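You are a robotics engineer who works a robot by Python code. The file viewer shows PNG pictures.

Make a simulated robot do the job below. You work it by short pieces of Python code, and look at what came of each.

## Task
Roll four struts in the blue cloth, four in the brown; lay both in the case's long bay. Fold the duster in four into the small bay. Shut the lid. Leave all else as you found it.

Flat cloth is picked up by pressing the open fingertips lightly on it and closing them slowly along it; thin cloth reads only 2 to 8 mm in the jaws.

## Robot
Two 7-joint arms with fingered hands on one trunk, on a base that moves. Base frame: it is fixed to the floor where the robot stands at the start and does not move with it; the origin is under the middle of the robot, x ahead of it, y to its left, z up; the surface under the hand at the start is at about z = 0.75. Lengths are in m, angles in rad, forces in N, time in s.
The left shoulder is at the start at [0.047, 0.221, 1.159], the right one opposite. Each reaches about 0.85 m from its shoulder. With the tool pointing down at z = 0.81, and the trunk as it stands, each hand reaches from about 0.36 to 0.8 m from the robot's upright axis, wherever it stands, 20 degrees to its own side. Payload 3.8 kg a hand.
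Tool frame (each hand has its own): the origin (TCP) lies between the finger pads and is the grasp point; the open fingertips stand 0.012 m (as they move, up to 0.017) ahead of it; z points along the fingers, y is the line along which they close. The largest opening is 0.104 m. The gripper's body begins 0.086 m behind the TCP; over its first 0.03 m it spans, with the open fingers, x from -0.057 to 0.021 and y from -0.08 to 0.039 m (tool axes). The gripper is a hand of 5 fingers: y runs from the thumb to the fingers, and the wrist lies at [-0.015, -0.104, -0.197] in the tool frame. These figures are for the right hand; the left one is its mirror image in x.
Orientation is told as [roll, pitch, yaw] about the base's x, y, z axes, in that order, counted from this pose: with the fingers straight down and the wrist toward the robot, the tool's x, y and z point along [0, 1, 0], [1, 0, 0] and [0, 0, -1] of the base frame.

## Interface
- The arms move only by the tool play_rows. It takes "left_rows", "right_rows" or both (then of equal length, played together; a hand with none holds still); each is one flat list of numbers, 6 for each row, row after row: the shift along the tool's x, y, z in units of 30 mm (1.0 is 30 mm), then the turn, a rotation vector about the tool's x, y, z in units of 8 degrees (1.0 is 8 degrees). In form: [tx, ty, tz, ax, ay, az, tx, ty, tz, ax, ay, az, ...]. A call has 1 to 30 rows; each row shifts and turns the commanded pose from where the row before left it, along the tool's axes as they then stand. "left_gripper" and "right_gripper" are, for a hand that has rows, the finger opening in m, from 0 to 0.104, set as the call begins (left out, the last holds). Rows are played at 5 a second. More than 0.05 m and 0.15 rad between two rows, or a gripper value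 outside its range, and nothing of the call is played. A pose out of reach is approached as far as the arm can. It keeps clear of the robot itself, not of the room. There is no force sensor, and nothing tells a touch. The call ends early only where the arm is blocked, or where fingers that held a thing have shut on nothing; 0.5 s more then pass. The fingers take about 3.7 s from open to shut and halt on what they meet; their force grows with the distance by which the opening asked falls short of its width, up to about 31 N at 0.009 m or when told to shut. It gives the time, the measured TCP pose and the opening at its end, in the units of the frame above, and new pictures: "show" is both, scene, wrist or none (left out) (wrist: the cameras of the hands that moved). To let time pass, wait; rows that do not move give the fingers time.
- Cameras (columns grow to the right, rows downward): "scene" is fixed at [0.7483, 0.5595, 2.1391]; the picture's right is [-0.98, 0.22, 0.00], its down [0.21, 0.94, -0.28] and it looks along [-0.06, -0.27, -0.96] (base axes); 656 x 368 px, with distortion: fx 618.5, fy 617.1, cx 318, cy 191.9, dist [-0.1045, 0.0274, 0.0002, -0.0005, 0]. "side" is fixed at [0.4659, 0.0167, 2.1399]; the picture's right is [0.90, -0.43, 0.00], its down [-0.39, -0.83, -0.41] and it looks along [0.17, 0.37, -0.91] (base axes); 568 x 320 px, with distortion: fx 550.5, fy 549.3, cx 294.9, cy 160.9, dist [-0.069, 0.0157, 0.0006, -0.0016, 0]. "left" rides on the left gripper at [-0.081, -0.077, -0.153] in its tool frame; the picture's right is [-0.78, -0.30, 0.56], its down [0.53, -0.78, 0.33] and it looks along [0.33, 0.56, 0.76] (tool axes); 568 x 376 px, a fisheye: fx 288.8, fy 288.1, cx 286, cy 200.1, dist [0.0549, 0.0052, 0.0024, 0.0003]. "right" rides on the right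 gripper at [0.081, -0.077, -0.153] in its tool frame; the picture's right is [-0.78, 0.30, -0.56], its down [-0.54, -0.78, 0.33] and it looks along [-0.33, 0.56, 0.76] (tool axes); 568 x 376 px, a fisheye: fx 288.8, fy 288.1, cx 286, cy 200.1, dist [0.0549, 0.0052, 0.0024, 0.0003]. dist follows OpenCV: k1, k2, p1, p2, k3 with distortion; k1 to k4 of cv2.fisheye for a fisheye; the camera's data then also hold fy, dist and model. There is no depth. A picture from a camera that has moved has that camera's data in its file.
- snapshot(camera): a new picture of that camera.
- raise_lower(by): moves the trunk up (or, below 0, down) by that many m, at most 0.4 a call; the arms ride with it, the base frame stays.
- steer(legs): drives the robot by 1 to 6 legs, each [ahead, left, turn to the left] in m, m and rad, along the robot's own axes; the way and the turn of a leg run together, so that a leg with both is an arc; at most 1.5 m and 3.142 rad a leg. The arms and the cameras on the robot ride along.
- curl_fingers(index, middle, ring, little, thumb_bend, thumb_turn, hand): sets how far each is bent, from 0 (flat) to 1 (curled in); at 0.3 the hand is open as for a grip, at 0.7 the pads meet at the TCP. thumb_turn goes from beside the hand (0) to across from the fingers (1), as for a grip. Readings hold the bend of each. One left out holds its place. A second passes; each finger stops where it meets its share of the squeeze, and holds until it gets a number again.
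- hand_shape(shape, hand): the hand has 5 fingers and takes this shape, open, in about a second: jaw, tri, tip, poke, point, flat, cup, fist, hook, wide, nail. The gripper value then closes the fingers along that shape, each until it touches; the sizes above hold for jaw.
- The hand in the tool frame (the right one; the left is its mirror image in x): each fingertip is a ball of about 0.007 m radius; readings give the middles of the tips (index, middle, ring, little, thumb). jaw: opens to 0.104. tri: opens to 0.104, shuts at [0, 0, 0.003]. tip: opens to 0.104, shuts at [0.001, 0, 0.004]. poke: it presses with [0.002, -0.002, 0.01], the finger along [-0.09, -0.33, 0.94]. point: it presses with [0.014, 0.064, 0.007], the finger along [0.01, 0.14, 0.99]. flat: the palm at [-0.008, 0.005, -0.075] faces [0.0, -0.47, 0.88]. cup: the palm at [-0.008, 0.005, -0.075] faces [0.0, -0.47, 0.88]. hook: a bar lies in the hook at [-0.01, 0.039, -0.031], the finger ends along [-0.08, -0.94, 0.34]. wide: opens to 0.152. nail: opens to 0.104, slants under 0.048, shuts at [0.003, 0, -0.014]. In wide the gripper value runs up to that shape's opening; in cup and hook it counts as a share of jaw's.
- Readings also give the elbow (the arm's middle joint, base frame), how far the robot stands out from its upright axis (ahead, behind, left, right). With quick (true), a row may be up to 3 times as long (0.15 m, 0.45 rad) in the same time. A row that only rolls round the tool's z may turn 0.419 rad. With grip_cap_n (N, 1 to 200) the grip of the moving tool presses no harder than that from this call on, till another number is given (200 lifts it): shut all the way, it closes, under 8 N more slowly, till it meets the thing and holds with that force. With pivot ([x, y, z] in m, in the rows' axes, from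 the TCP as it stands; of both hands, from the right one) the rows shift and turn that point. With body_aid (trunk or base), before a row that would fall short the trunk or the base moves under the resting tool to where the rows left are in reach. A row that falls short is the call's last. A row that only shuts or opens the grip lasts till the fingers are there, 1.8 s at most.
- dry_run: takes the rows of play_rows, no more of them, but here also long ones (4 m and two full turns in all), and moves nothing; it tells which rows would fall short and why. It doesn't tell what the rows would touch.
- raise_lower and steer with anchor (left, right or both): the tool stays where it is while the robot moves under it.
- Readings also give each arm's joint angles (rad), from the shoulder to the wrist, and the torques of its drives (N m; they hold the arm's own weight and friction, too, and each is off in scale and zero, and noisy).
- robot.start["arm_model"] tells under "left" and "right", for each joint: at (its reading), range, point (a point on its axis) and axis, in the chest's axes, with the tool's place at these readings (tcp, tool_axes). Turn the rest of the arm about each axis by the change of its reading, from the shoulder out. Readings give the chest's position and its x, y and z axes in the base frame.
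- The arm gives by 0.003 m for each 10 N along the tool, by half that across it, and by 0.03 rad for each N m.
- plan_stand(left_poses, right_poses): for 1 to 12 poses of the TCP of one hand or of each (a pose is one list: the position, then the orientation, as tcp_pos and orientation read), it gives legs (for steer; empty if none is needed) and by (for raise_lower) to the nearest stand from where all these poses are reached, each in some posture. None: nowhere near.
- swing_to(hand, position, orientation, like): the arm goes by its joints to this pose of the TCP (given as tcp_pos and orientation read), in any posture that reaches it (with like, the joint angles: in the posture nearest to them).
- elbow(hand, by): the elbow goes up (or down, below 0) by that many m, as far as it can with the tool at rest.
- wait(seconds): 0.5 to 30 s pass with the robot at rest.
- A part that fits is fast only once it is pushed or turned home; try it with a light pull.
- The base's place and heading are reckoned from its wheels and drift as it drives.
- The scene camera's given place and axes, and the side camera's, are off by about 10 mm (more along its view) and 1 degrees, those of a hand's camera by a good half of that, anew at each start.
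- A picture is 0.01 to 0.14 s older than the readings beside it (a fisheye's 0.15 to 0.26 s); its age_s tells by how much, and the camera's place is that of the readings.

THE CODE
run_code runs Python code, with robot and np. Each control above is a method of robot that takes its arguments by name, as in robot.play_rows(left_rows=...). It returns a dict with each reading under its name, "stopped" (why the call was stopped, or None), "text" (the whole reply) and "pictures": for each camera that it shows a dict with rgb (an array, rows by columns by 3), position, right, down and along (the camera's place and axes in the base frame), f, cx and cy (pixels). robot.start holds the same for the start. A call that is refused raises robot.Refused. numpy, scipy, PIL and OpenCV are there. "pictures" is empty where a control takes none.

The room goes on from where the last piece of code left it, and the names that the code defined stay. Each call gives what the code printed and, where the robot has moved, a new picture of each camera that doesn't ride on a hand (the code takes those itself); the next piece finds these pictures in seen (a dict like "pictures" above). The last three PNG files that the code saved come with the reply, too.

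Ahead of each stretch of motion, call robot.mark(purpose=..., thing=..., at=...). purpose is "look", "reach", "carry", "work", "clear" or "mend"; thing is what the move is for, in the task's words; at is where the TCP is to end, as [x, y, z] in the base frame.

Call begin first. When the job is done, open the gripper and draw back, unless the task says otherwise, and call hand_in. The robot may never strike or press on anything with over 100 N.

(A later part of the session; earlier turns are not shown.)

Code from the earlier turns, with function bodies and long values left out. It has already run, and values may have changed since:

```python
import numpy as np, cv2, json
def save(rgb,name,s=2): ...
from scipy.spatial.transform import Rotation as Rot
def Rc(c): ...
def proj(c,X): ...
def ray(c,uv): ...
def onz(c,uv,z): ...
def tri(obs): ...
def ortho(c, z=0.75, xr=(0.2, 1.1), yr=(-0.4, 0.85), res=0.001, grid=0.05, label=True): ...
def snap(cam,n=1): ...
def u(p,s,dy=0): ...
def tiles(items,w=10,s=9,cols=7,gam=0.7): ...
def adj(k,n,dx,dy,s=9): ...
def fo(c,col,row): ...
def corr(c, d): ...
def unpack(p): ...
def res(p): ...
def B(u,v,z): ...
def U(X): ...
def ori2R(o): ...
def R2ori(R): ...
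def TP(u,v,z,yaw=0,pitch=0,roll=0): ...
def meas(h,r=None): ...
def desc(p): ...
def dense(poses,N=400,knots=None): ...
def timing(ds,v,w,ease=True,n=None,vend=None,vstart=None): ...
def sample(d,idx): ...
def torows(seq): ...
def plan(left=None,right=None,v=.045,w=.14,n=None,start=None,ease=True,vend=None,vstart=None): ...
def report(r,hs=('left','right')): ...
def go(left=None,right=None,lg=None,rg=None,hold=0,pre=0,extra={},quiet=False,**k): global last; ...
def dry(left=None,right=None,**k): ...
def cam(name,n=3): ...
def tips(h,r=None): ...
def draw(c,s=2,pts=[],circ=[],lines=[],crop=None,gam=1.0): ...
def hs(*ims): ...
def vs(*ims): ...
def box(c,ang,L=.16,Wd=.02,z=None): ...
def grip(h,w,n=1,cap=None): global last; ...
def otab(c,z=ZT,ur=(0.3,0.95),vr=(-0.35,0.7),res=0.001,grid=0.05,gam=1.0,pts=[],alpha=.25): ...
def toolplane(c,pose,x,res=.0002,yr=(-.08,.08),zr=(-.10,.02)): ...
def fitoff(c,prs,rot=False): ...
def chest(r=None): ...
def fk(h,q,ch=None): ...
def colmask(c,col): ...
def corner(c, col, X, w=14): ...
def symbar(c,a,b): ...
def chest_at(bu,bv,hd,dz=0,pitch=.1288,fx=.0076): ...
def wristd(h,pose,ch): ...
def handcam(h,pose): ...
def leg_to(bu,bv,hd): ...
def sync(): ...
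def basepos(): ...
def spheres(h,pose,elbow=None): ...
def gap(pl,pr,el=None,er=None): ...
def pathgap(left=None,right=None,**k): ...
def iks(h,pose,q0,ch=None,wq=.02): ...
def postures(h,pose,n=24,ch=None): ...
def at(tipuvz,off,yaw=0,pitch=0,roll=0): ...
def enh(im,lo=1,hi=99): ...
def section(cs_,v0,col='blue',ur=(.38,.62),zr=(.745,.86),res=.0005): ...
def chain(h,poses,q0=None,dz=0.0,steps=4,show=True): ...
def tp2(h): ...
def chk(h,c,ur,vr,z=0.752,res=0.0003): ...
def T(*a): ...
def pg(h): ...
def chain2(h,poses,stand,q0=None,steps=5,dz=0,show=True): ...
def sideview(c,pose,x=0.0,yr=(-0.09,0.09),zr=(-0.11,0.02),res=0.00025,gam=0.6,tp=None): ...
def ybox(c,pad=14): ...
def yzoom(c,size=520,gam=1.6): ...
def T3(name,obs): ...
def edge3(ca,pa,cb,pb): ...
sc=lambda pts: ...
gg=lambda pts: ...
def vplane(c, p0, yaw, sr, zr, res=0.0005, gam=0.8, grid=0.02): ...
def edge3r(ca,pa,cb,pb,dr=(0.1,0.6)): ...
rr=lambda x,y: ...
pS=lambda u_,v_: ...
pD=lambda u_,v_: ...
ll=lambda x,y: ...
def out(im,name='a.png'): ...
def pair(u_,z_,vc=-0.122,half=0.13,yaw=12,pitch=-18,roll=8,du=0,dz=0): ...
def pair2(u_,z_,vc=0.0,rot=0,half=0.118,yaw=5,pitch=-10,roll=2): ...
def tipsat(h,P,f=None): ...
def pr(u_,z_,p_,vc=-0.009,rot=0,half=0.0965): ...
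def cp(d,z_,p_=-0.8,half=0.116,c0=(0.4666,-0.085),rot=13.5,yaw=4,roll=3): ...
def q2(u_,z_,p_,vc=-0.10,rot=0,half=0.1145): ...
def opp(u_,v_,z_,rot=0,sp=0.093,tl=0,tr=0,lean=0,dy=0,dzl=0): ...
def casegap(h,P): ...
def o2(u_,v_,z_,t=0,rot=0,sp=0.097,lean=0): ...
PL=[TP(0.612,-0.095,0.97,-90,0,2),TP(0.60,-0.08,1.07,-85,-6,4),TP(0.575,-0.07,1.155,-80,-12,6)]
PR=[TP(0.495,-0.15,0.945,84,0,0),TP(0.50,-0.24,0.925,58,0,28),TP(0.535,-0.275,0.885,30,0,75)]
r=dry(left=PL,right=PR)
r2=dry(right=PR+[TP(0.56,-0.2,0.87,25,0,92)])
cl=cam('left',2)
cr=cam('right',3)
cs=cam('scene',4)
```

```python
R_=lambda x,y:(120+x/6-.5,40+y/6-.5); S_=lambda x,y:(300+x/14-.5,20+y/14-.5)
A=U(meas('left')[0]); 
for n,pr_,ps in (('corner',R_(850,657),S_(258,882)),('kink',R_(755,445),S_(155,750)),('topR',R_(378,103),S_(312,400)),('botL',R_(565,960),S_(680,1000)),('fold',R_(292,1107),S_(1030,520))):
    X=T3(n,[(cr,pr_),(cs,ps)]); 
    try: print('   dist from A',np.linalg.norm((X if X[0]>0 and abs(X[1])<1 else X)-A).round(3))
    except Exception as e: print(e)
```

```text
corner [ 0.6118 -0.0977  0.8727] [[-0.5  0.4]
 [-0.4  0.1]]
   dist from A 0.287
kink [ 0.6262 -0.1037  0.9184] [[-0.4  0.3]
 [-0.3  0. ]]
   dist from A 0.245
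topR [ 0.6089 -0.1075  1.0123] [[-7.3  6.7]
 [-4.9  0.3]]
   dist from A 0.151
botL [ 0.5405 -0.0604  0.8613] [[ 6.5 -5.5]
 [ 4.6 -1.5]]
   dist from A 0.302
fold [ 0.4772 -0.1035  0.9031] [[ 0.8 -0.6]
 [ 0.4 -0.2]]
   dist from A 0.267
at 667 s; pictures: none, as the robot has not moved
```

```python
PL=[TP(0.555,-0.075,1.157,-108,-10,9),TP(0.535,-0.08,1.158,-135,-6,12)]
PR=[TP(0.55,-0.245,0.895,30,0,85),TP(0.568,-0.19,0.90,30,0,92)]
a=chain('left',PL); b=chain('right',PR+[TP(0.522,-0.11,0.90,30,0,92)])
r=dry(left=PL,right=PR); print(r['text'][:40])
if 'every row' in r['text']:
    robot.mark(purpose='reach',thing='duster',at=list(B(0.525,-0.11,0.90)))
    go(left=PL,right=PR,rg=0.045,w=.09,hold=3)
    cs=cam('scene',3); cl=cam('left',2); cr=cam('right',3); cs=cam('scene',3)
    out(hs(draw(cl,1.6),draw(cr,1.6)),'a.png'); out(draw(cs,8,crop=(280,0,430,120)),'b.png')
```

```text
l [ 0.555 -0.075  1.157] err 0.0001 [ 1.98  0.57 -1.5   1.25  2.42 -1.38 -1.18] elb [0.325 0.242 1.236] wr [0.582 0.06  1.333]
l [ 0.535 -0.08   1.158] err 0.0001 [ 1.97  0.41 -1.45  1.06  2.46 -1.7  -1.56] elb [0.343 0.199 1.238] wr [0.604 0.027 1.342]
r [ 0.55  -0.245  0.895] err 0.0001 [ 1.    0.77 -1.2   1.05  2.85 -1.2  -0.41] elb [ 0.258 -0.517  1.022] wr [ 0.559 -0.469  0.897]
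r [ 0.568 -0.19   0.9  ] err 0.0000 [ 0.98  0.6  -1.14  0.94  2.85 -1.19 -0.36] elb [ 0.277 -0.475  1.001] wr [ 0.576 -0.412  0.878]
r [ 0.522 -0.11   0.9  ] err 0.0001 [ 0.89  0.63 -1.16  1.27  2.84 -0.91 -0.37] elb [ 0.258 -0.484  0.987] wr [ 0.53  -0.332  0.878]
8 rows: every row is in reach
left fingertips at the last pose, as now bent (base frame): [[0.533, -0.02, 1.152], [0.549, -0.03, 1.156], [0.563, -0.037, 1.163], [0.571, -0.046, 1.178], [0.546, -0.017, 1.152]]
right fingertips at the last pose, as now bent (base frame): [[0.609, -0.104, 0.905], [0.609, -0.104, 0.888], [0.612, -0.106, 0.871], [0.62, -0.114, 0.856], [0.558, -0.144, 0.899]]
every row is in reach
left fingertips at
rows 14 t=672.5 stopped=None
  left uvz [ 0.5354 -0.0796  1.1572] yaw -135.1 pitch -6.0 roll 12.0 | err(mm) [ 0.4  0.4 -0.8] w 0.0 elbow [0.344 0.198 1.239] q [1.976, 0.408, -1.471, 1.052, 2.47, -1.703, -1.566]
  right uvz [ 0.5687 -0.1889  0.8993] yaw 30.0 pitch -0.0 roll 92.0 | err(mm) [ 0.7  1.1 -0.7] w 0.0447 elbow [ 0.268 -0.464  0.982] q [0.885, 0.543, -0.902, 0.934, 2.628, -1.227, -0.276]
at 673 s; pictures: scene, side, a.png, b.png
```

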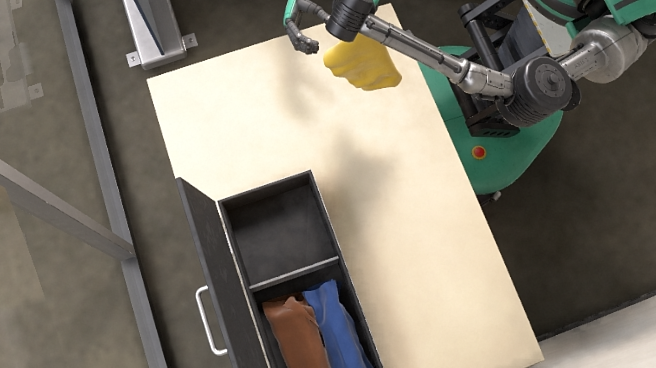

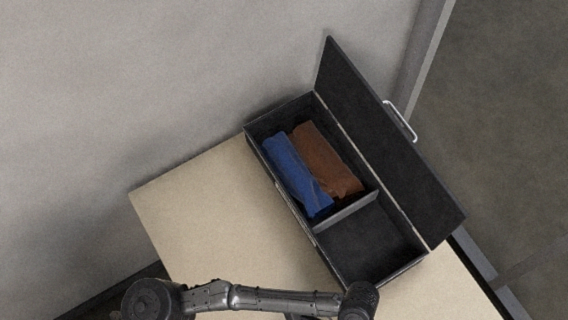

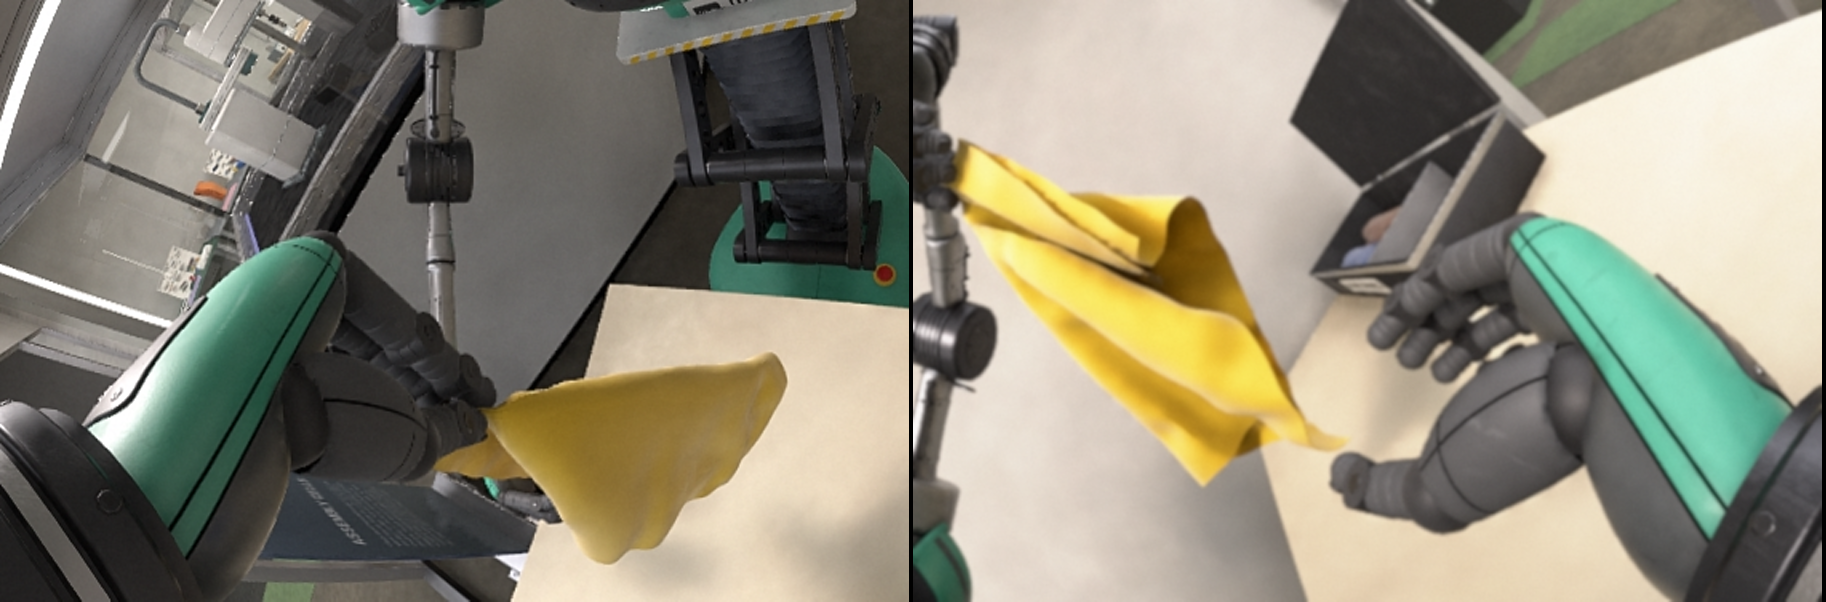

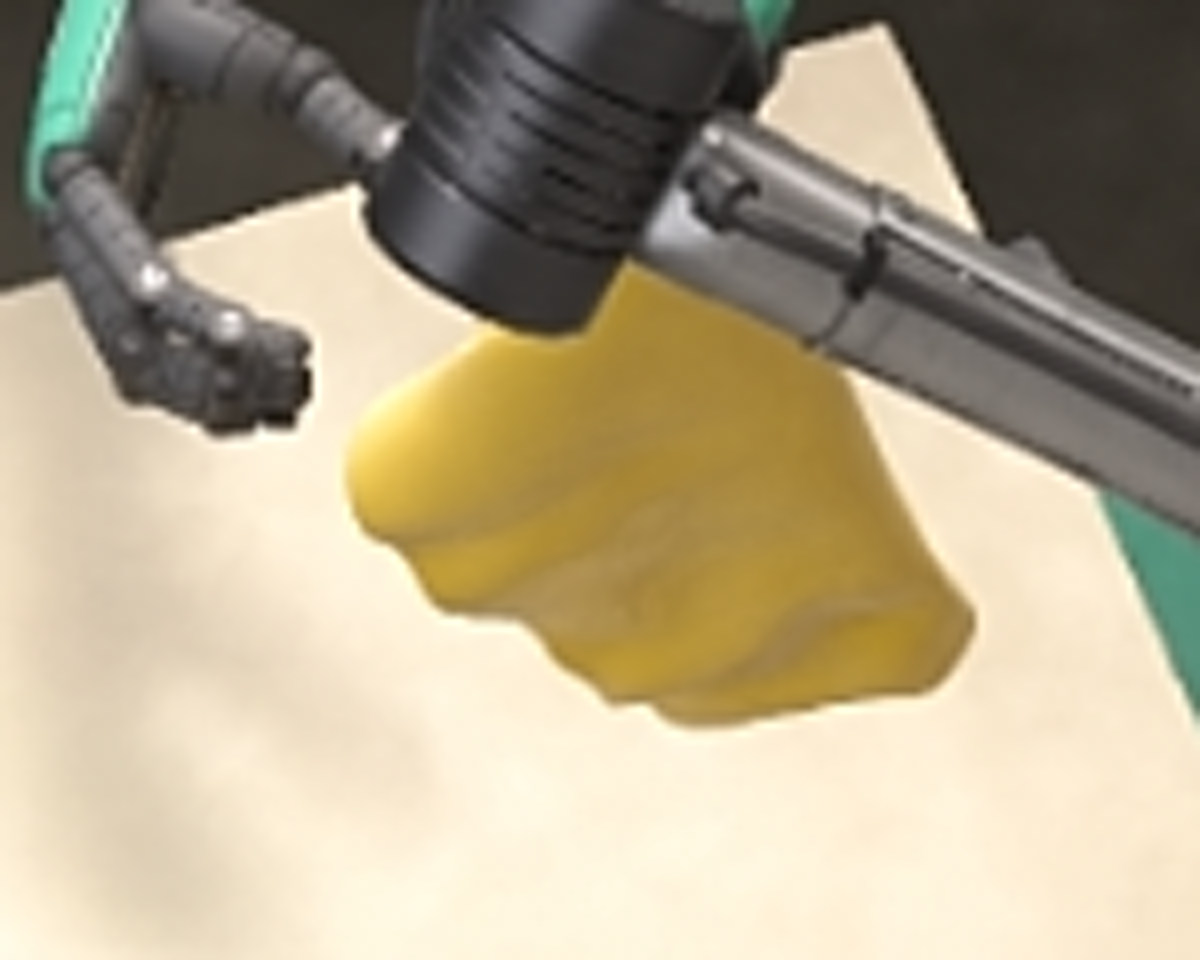

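```python
import inspect
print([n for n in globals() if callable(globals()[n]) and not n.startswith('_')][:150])
ims=[]
for i in range(3):
    cr=cam('right',1); ims.append(draw(cr,4,crop=(130,170,320,330),gam=1.5)); print(robot.snapshot(camera='scene').get('time_s',None))
out(hs(*ims),'a.png')
```

```text
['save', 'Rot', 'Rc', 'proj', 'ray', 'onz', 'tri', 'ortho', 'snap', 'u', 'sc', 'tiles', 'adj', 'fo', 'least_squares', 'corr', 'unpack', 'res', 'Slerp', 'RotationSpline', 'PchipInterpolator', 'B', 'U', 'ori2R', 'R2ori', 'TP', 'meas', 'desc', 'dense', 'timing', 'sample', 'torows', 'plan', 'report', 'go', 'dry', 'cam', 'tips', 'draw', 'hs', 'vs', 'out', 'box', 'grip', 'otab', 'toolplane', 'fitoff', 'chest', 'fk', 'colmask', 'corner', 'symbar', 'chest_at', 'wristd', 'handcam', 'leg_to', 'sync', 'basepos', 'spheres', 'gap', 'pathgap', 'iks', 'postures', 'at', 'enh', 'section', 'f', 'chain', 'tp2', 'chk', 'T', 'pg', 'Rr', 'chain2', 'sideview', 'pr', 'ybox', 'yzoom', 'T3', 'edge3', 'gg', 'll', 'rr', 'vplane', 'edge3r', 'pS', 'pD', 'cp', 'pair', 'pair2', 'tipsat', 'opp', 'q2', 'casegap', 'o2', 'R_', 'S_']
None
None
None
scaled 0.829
at 674 s; pictures: a.png
```

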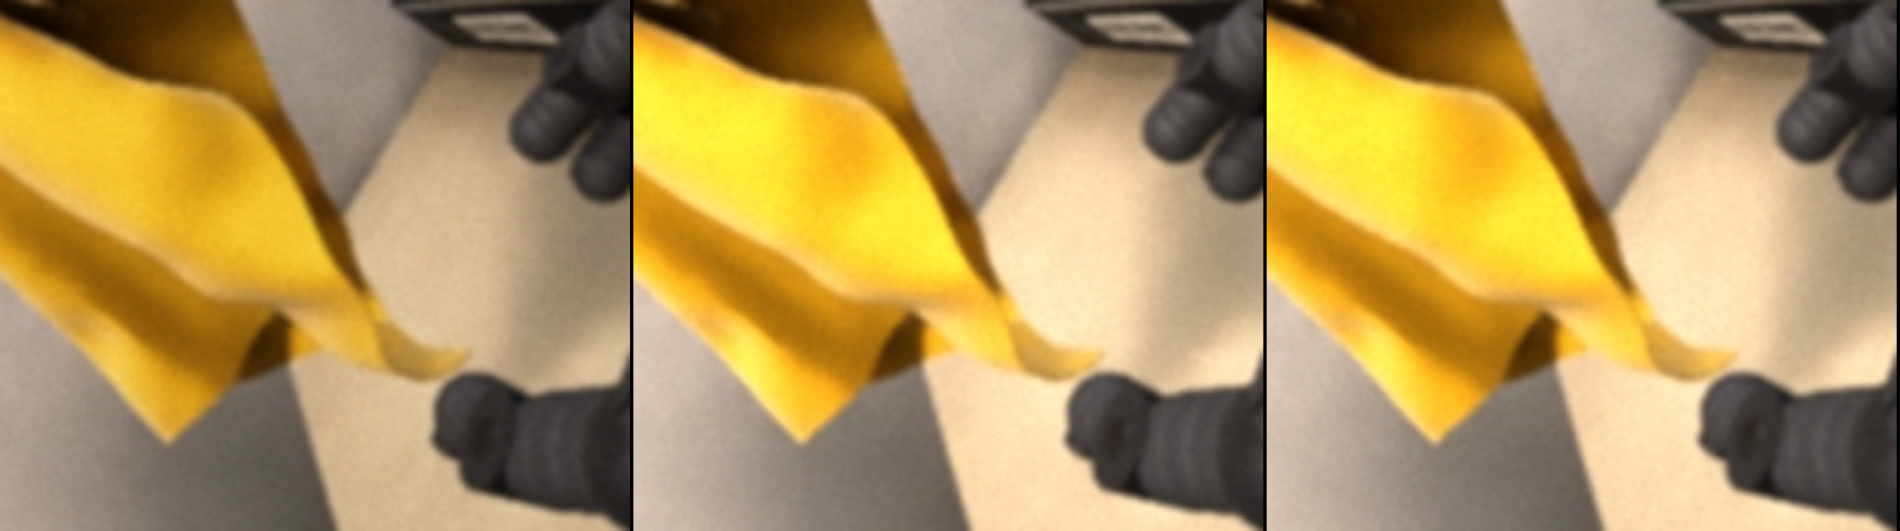

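```python
cr=cam('right',3)
px=lambda x,y:(130+x/.829/4-.5,170+y/.829/4-.5)
for n,p,zs in (('corner',px(468,355),(0.872,0.876,0.88)),('kink',px(385,350),(0.915,0.92)),('fold',px(168,443),(0.905,))):
    for z_ in zs: print(n,U(onz(cr,p,z_)).round(4))
Ac=U(meas('left')[0]); A0=np.array([0.5749,-0.0701,1.1539]); Rz=Rot.from_euler('z',-55,degrees=True)
P0={'corner':(0.6118,-0.0977,0.8727),'kink':(0.6262,-0.1037,0.9184),'fold':(0.4772,-0.1035,0.9031),'botL':(0.5405,-0.0604,0.8613)}
Pp={n:Ac+Rz.apply(np.array(p)-A0) for n,p in P0.items()}
for n,p in Pp.items(): print('pred',n,p.round(4))
out(draw(cr,4,crop=(60,100,340,340),pts=[B(*p) for p in Pp.values()]),'a.png')
print(U(cr['position']))
```

```text
corner [ 0.5352 -0.1209  0.872 ]
corner [ 0.5369 -0.1302  0.876 ]
corner [ 0.5386 -0.1396  0.88  ]
kink [ 0.5406 -0.1866  0.915 ]
kink [ 0.5439 -0.2014  0.92  ]
fold [0.4178 0.0189 0.905 ]
pred corner [ 0.534  -0.1256  0.876 ]
pred kink [ 0.5373 -0.1409  0.9217]
pred fold [ 0.452  -0.0187  0.9064]
pred botL [ 0.5236 -0.0458  0.8646]
[ 0.5776 -0.356   0.9723]
at 674 s; pictures: a.png
```

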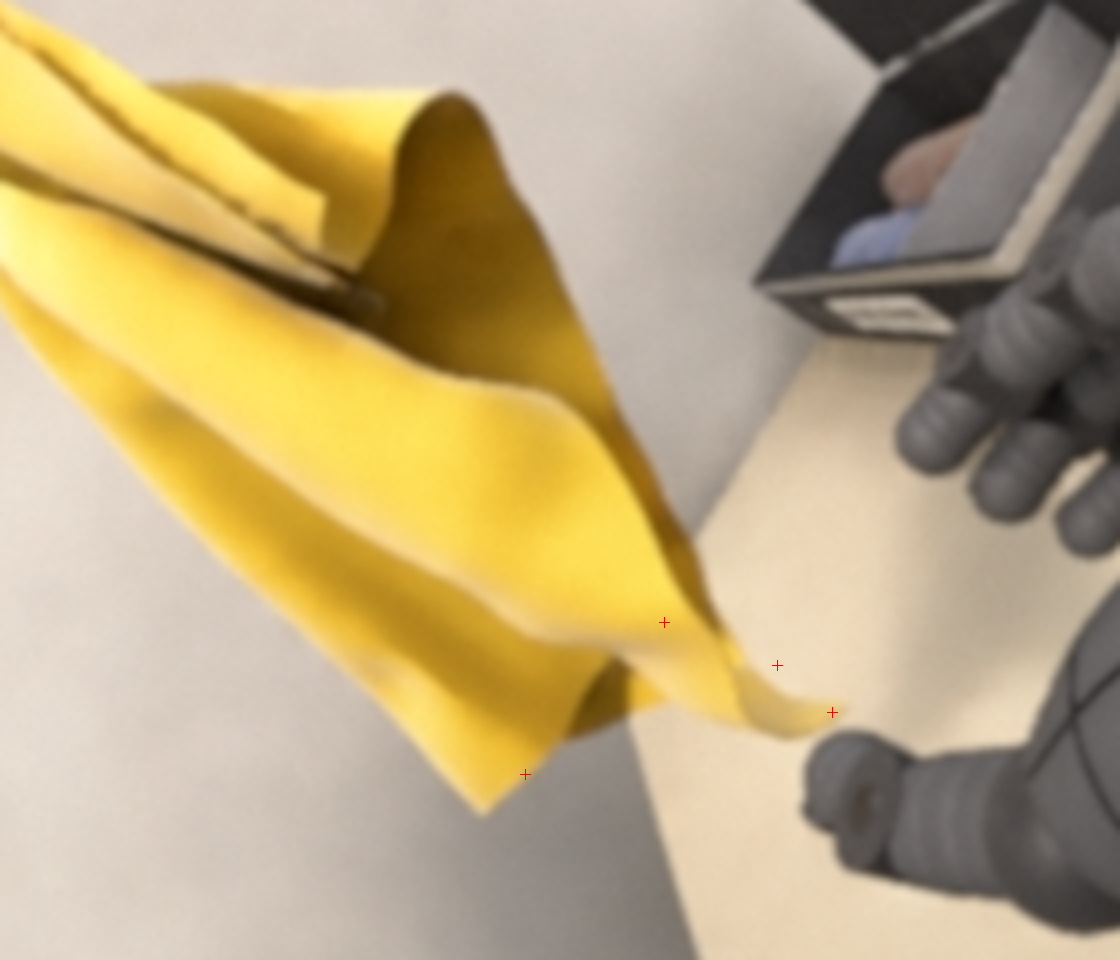

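```python
go(right=[TP(0.545,-0.153,0.897,30,0,92),TP(0.5225,-0.113,0.896,30,0,92)],v=.02,hold=1)
cl=cam('left',1); cr=cam('right',3); cs=cam('scene',3)
print(np.round(tipsat('right',meas('right')),4).tolist())
out(hs(draw(cr,1.6),draw(cr,4,crop=(200,170,380,320))),'a.png'); out(hs(draw(cl,3,crop=(250,220,520,376)),draw(cs,5,crop=(290,0,420,110))),'b.png')
```

```text
rows 7 t=676.0 stopped=None
  right uvz [ 0.5229 -0.1115  0.896 ] yaw 30.0 pitch -0.2 roll 92.0 | err(mm) [0.4 1.5 0. ] w 0.0447 elbow [ 0.23  -0.453  0.941] q [0.663, 0.489, -0.74, 1.253, 2.398, -1.021, -0.162]
[[0.5457, -0.0937, 0.9013], [0.5468, -0.0932, 0.8851], [0.5482, -0.0967, 0.8675], [0.5566, -0.1043, 0.8522], [0.4943, -0.1236, 0.8966]]
at 676 s; pictures: scene, side, a.png, b.png
```

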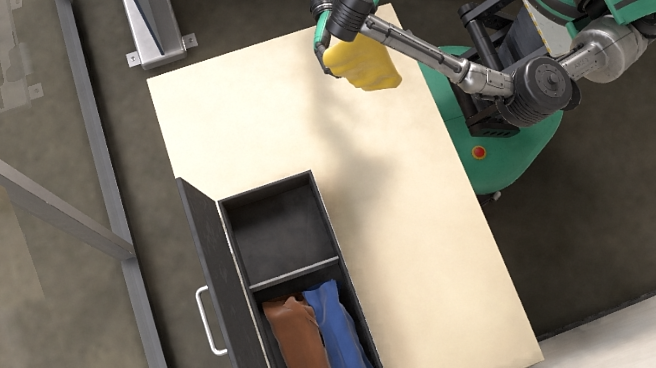

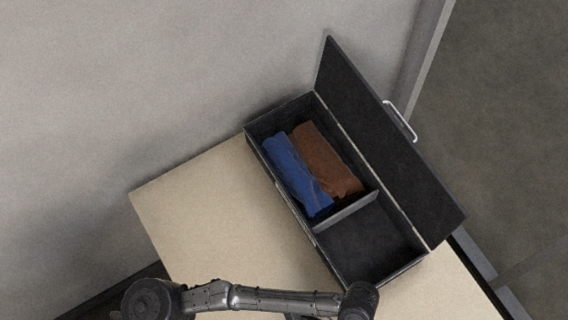

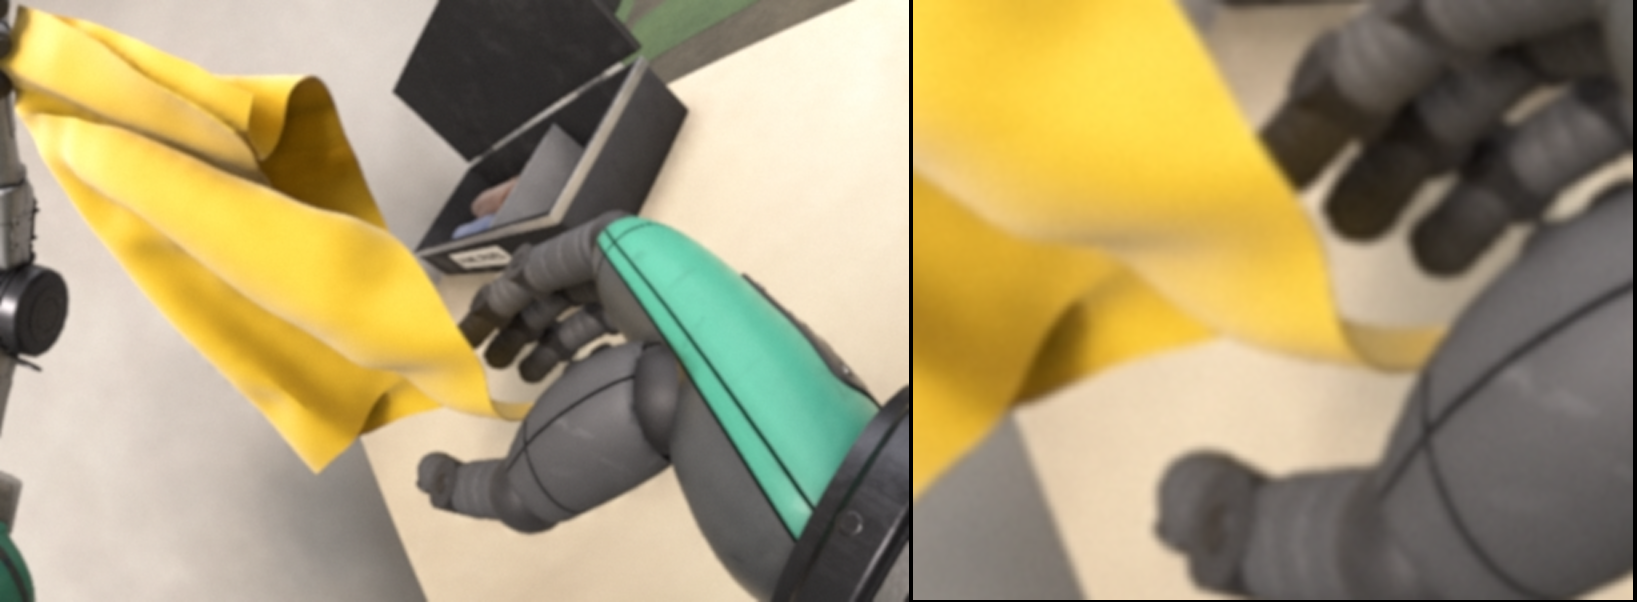

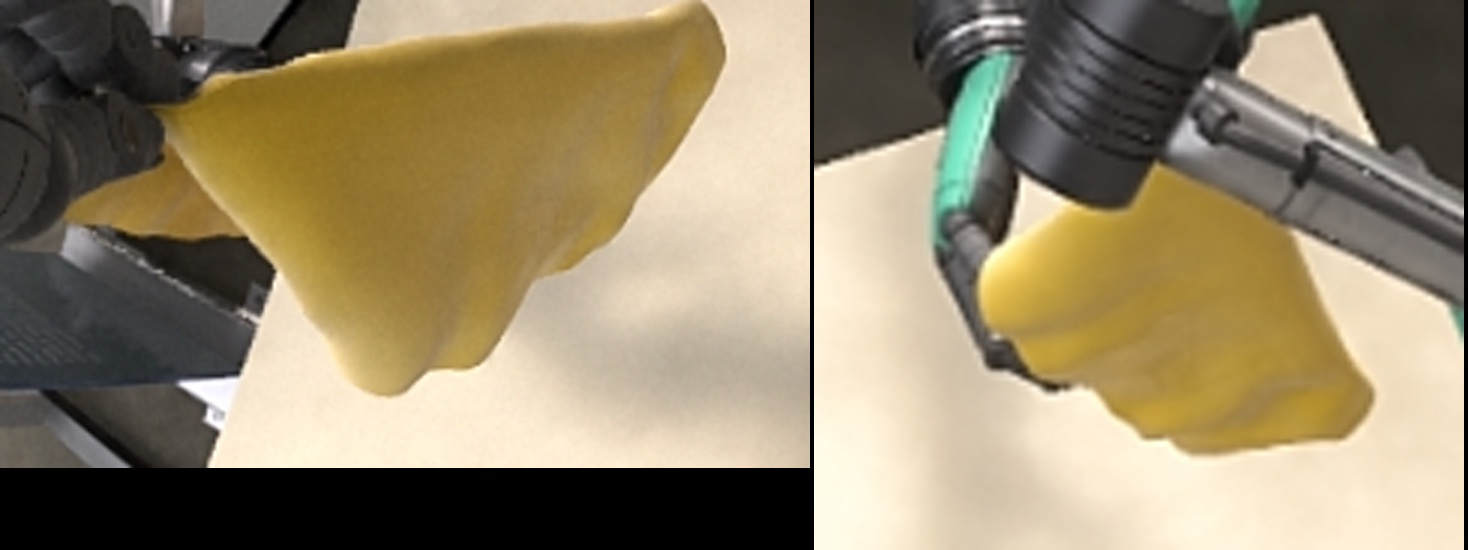

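```python
robot.mark(purpose='mend',thing='duster',at=list(B(0.535,-0.15,0.915)))
go(right=[TP(0.5225,-0.113,0.897,30,0,92)],rg=0.0,n=2,hold=7,extra={'grip_cap_n':20})
print(pg('right'))
cr=cam('right',1); a0=draw(cr,1.6)
go(right=[TP(0.54,-0.16,0.925,28,0,80)],v=.02)
print(pg('right'))
cl=cam('left',1); cr=cam('right',2); cs=cam('scene',3)
out(hs(a0,draw(cr,1.6)),'a.png'); out(hs(draw(cr,5,crop=(220,180,380,320)),draw(cs,6,crop=(290,0,420,110))),'b.png')
```

```text
rows 9 t=680.3 stopped=None
  right uvz [ 0.5233 -0.1125  0.8963] yaw 30.0 pitch -0.2 roll 92.0 | err(mm) [ 0.8  0.5 -0.7] w 0.0 elbow [ 0.231 -0.453  0.942] q [0.665, 0.49, -0.74, 1.251, 2.398, -1.023, -0.161]
(np.float64(0.0108), np.float64(0.006))
rows 4 t=681.7 stopped=None
  right uvz [ 0.5409 -0.1594  0.9247] yaw 28.0 pitch 0.1 roll 79.9 | err(mm) [ 0.9  0.6 -0.3] w 0.0 elbow [ 0.234 -0.496  0.974] q [0.744, 0.66, -0.74, 1.386, 2.285, -0.984, -0.049]
(np.float64(0.0098), np.float64(0.005))
at 682 s; pictures: scene, side, a.png, b.png
```

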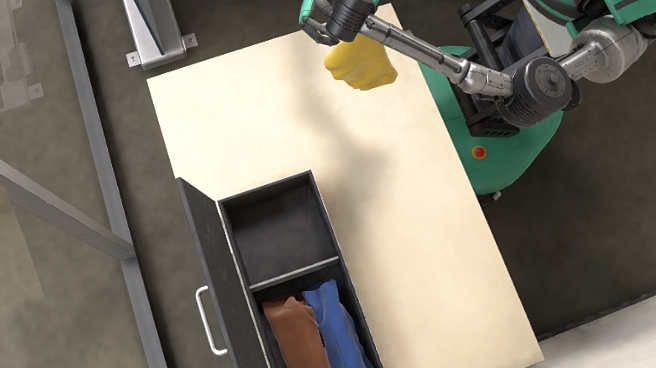

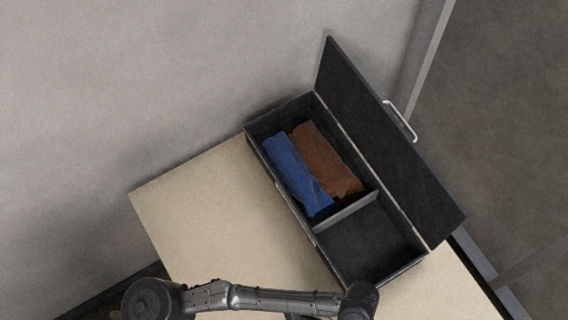

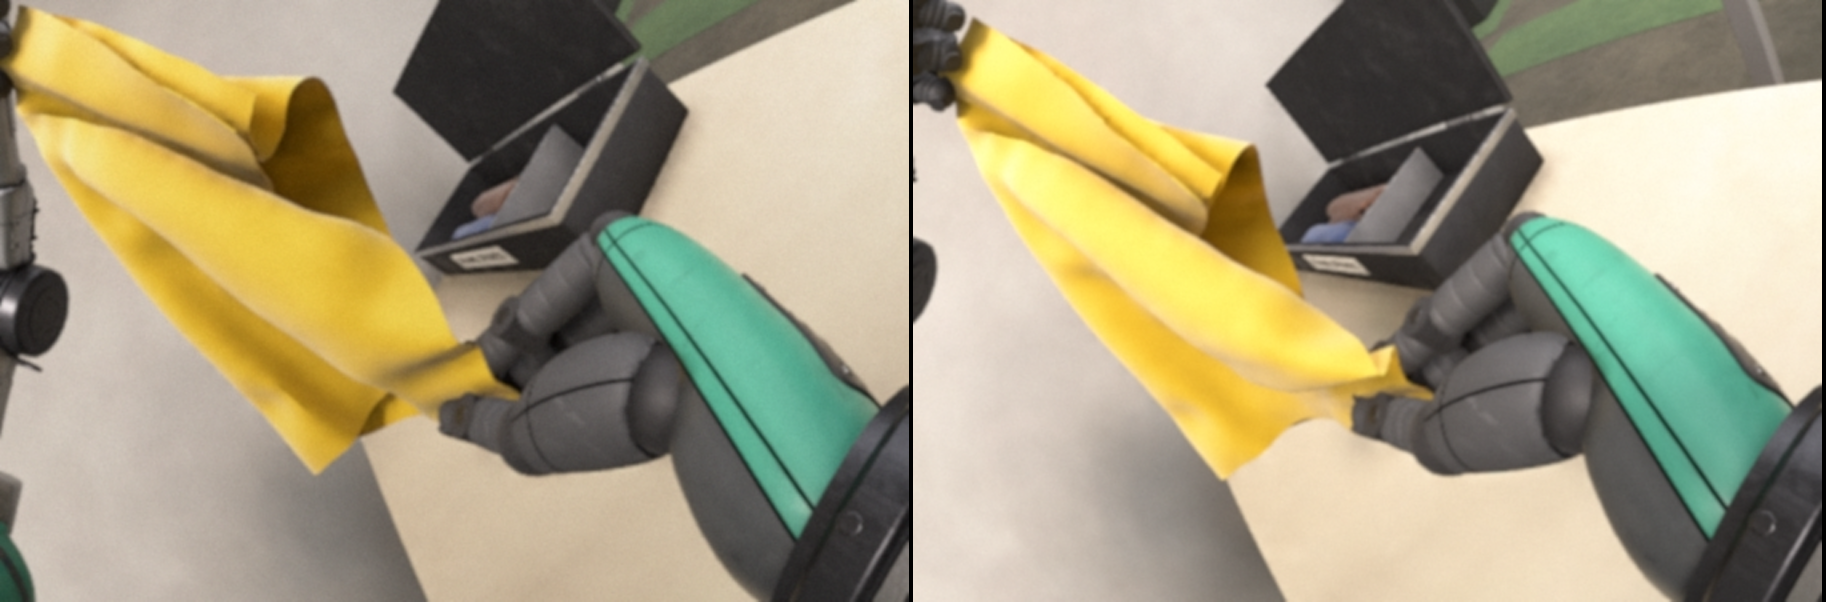

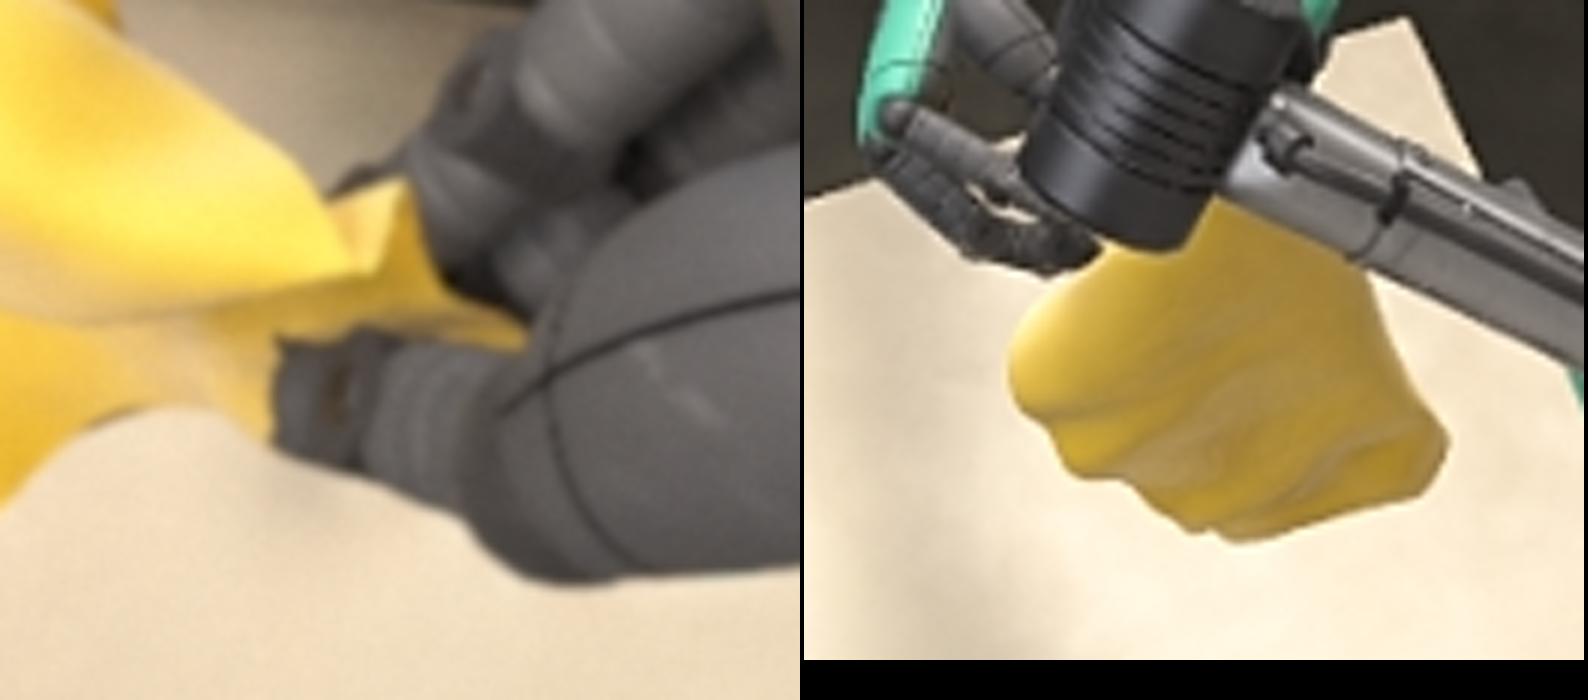

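```python
PR=[TP(0.535,-0.205,1.02,27,0,55),TP(0.53,-0.20,1.11,20,-4,25),TP(0.53,-0.185,1.165,14,-8,6)]
PL=[TP(0.54,-0.06,1.155,-122,-6,10),TP(0.545,-0.035,1.13,-105,-6,6),TP(0.55,-0.025,1.09,-90,-6,0)]
a=chain('left',PL); b=chain('right',PR); print(pathgap(left=PL,right=PR))
r=dry(left=PL,right=PR); print(r['text'][:40])
if 'every row' in r['text']:
    robot.mark(purpose='mend',thing='duster',at=list(PR[-1][0]))
    go(left=PL,right=PR,v=.03,w=.11)
    print(pg('left'),pg('right'))
    cr=cam('right',1); cl=cam('left',1); a0=hs(draw(cl,1.6),draw(cr,1.6))
    go(left=[TP(0.55,-0.02,1.085,-88,-6,0)],lg=0.05,n=3,hold=5)
    print(pg('left'),pg('right'))
    cl=cam('left',1); cr=cam('right',1); cs=cam('scene',2)
    out(a0,'a.png'); out(hs(draw(cl,1.6),draw(cr,1.6)),'b.png')
```

```text
l [ 0.54  -0.06   1.155] err 0.0001 [ 1.99  0.53 -1.5   1.19  2.45 -1.57 -1.38] elb [0.33  0.232 1.239] wr [0.59  0.056 1.34 ]
l [ 0.545 -0.035  1.13 ] err 0.0001 [ 2.    0.68 -1.56  1.35  2.39 -1.39 -1.14] elb [0.31  0.269 1.232] wr [0.572 0.087 1.316]
l [ 0.55  -0.025  1.09 ] err 0.0001 [ 1.98  0.75 -1.64  1.45  2.34 -1.23 -0.92] elb [0.3   0.287 1.222] wr [0.565 0.1   1.275]
r [ 0.535 -0.205  1.02 ] err 0.0001 [ 1.01  0.94 -0.8   1.71  1.98 -0.99  0.3 ] elb [ 0.235 -0.557  1.056] wr [ 0.519 -0.404  1.121]
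r [ 0.53 -0.2   1.11] err 0.0001 [ 1.41  0.93 -0.89  1.96  1.47 -1.23  0.75] elb [ 0.265 -0.554  1.124] wr [ 0.454 -0.331  1.275]
r [ 0.53  -0.185  1.165] err 0.0001 [ 1.7   0.75 -1.01  1.97  1.21 -1.55  0.92] elb [ 0.306 -0.514  1.176] wr [ 0.412 -0.251  1.343]
((0.105, (2, 0)), 10)
11 rows: every row is in reach
left fingertips at the last pose, as now bent (base frame): [[0.542, 0.031, 1.085], [0.561, 0.033, 1.085], [0.578, 0.039, 1.089], [0.592, 0.038, 1.101], [0.55, 0.04, 1.085]]
right fingertips at the last pose, as now bent (base frame): [[0.55, -0.119, 1.161], [0.551, -0.137, 1.159], [0.557, -0.151, 1.161], [0.563, -0.166, 1.172], [0.542, -0.127, 1.16]]
every row is in reach
left fingertips at
rows 14 t=687.4 stopped=None
  left uvz [ 0.5503 -0.0252  1.0885] yaw -90.1 pitch -6.0 roll -0.1 | err(mm) [ 0.3 -0.2 -1.5] w 0.0 elbow [0.3   0.287 1.222] q [1.969, 0.752, -1.637, 1.45, 2.34, -1.234, -0.929]
  right uvz [ 0.5311 -0.1836  1.165 ] yaw 13.9 pitch -8.0 roll 6.1 | err(mm) [1.1 1.4 0. ] w 0.0 elbow [ 0.305 -0.515  1.18 ] q [1.714, 0.754, -1.03, 1.97, 1.216, -1.531, 0.923]
(np.float64(0.0082), np.float64(0.007)) (np.float64(0.0098), np.float64(0.0026))
rows 8 t=689.2 stopped=None
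  left uvz [ 0.5506 -0.0203  1.0834] yaw -87.9 pitch -6.0 roll 0.0 | err(mm) [ 0.6 -0.3 -1.6] w 0.0495 elbow [0.295 0.293 1.22 ] q [1.967, 0.778, -1.642, 1.48, 2.321, -1.204, -0.899]
(np.float64(0.0657), np.float64(0.0656)) (np.float64(0.0098), np.float64(0.0026))
at 689 s; pictures: scene, side, a.png, b.png
```

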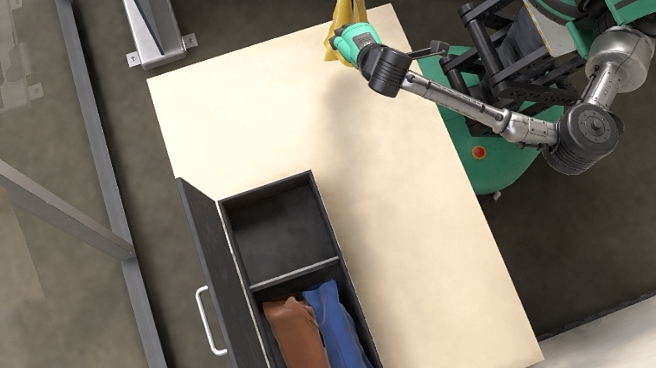

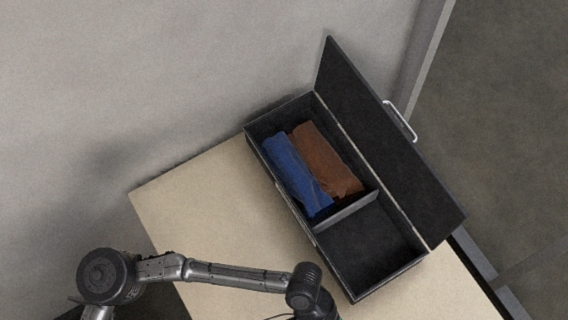

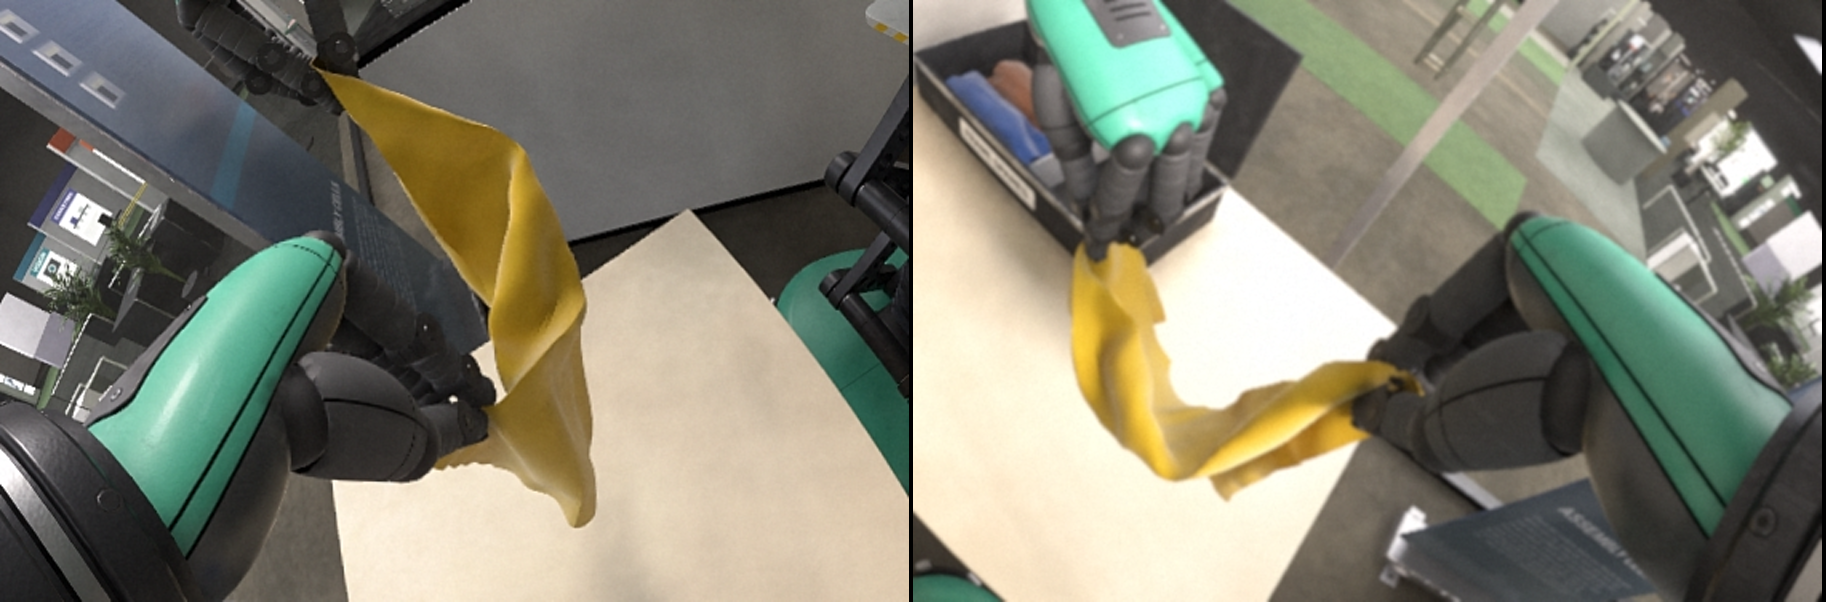

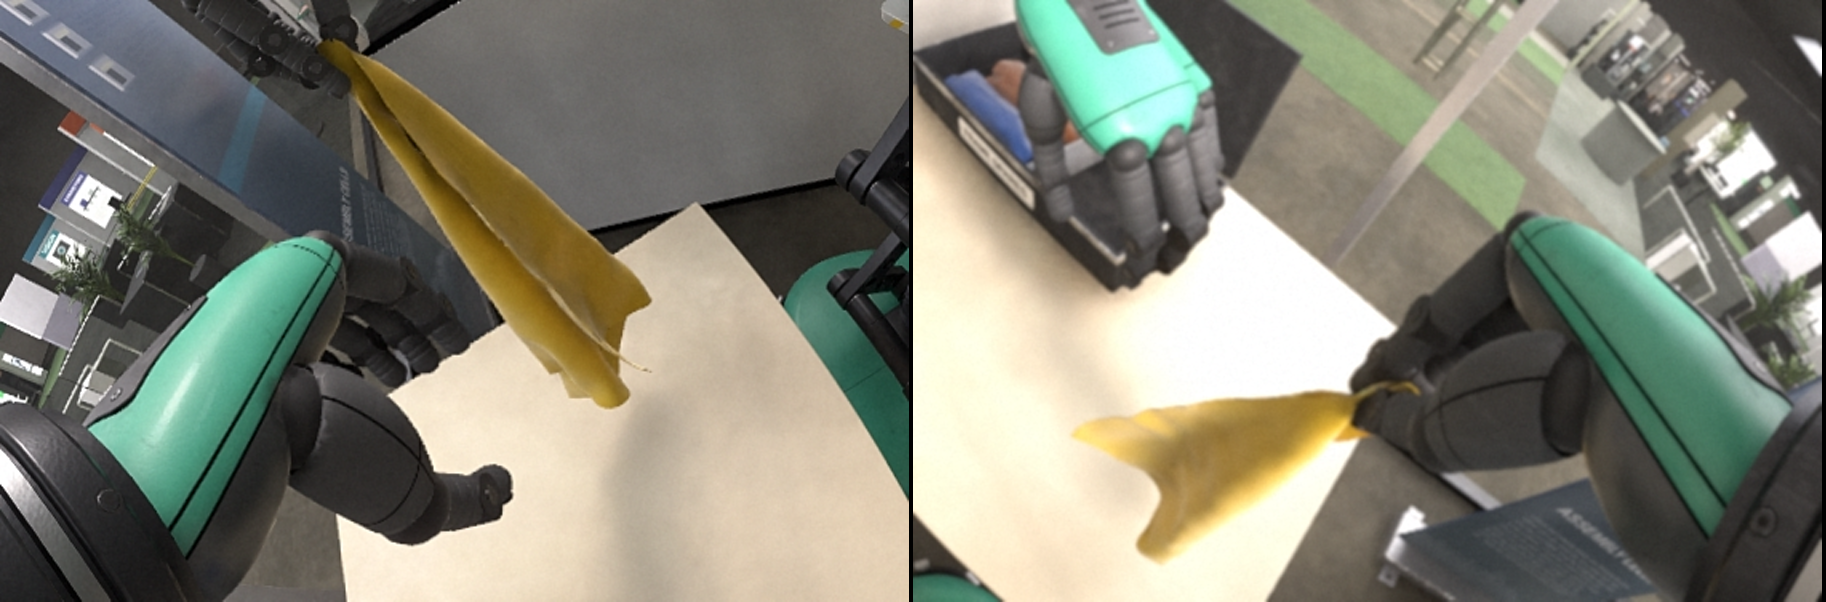

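```python
for i in range(4): cs=cam('scene',1)
cl=cam('left',3); cr=cam('right',3); cs=cam('scene',3)
out(hs(draw(cl,5,crop=(290,120,450,290),gam=.8),draw(cr,5,crop=(70,220,250,376))),'a.png'); out(draw(cs,10,crop=(300,0,400,90)),'b.png')
print(U(cl['position']),U(cr['position']))
```

```text
[0.4672 0.0705 1.2302] [ 0.4217 -0.1465  1.3069]
at 692 s; pictures: a.png, b.png
```

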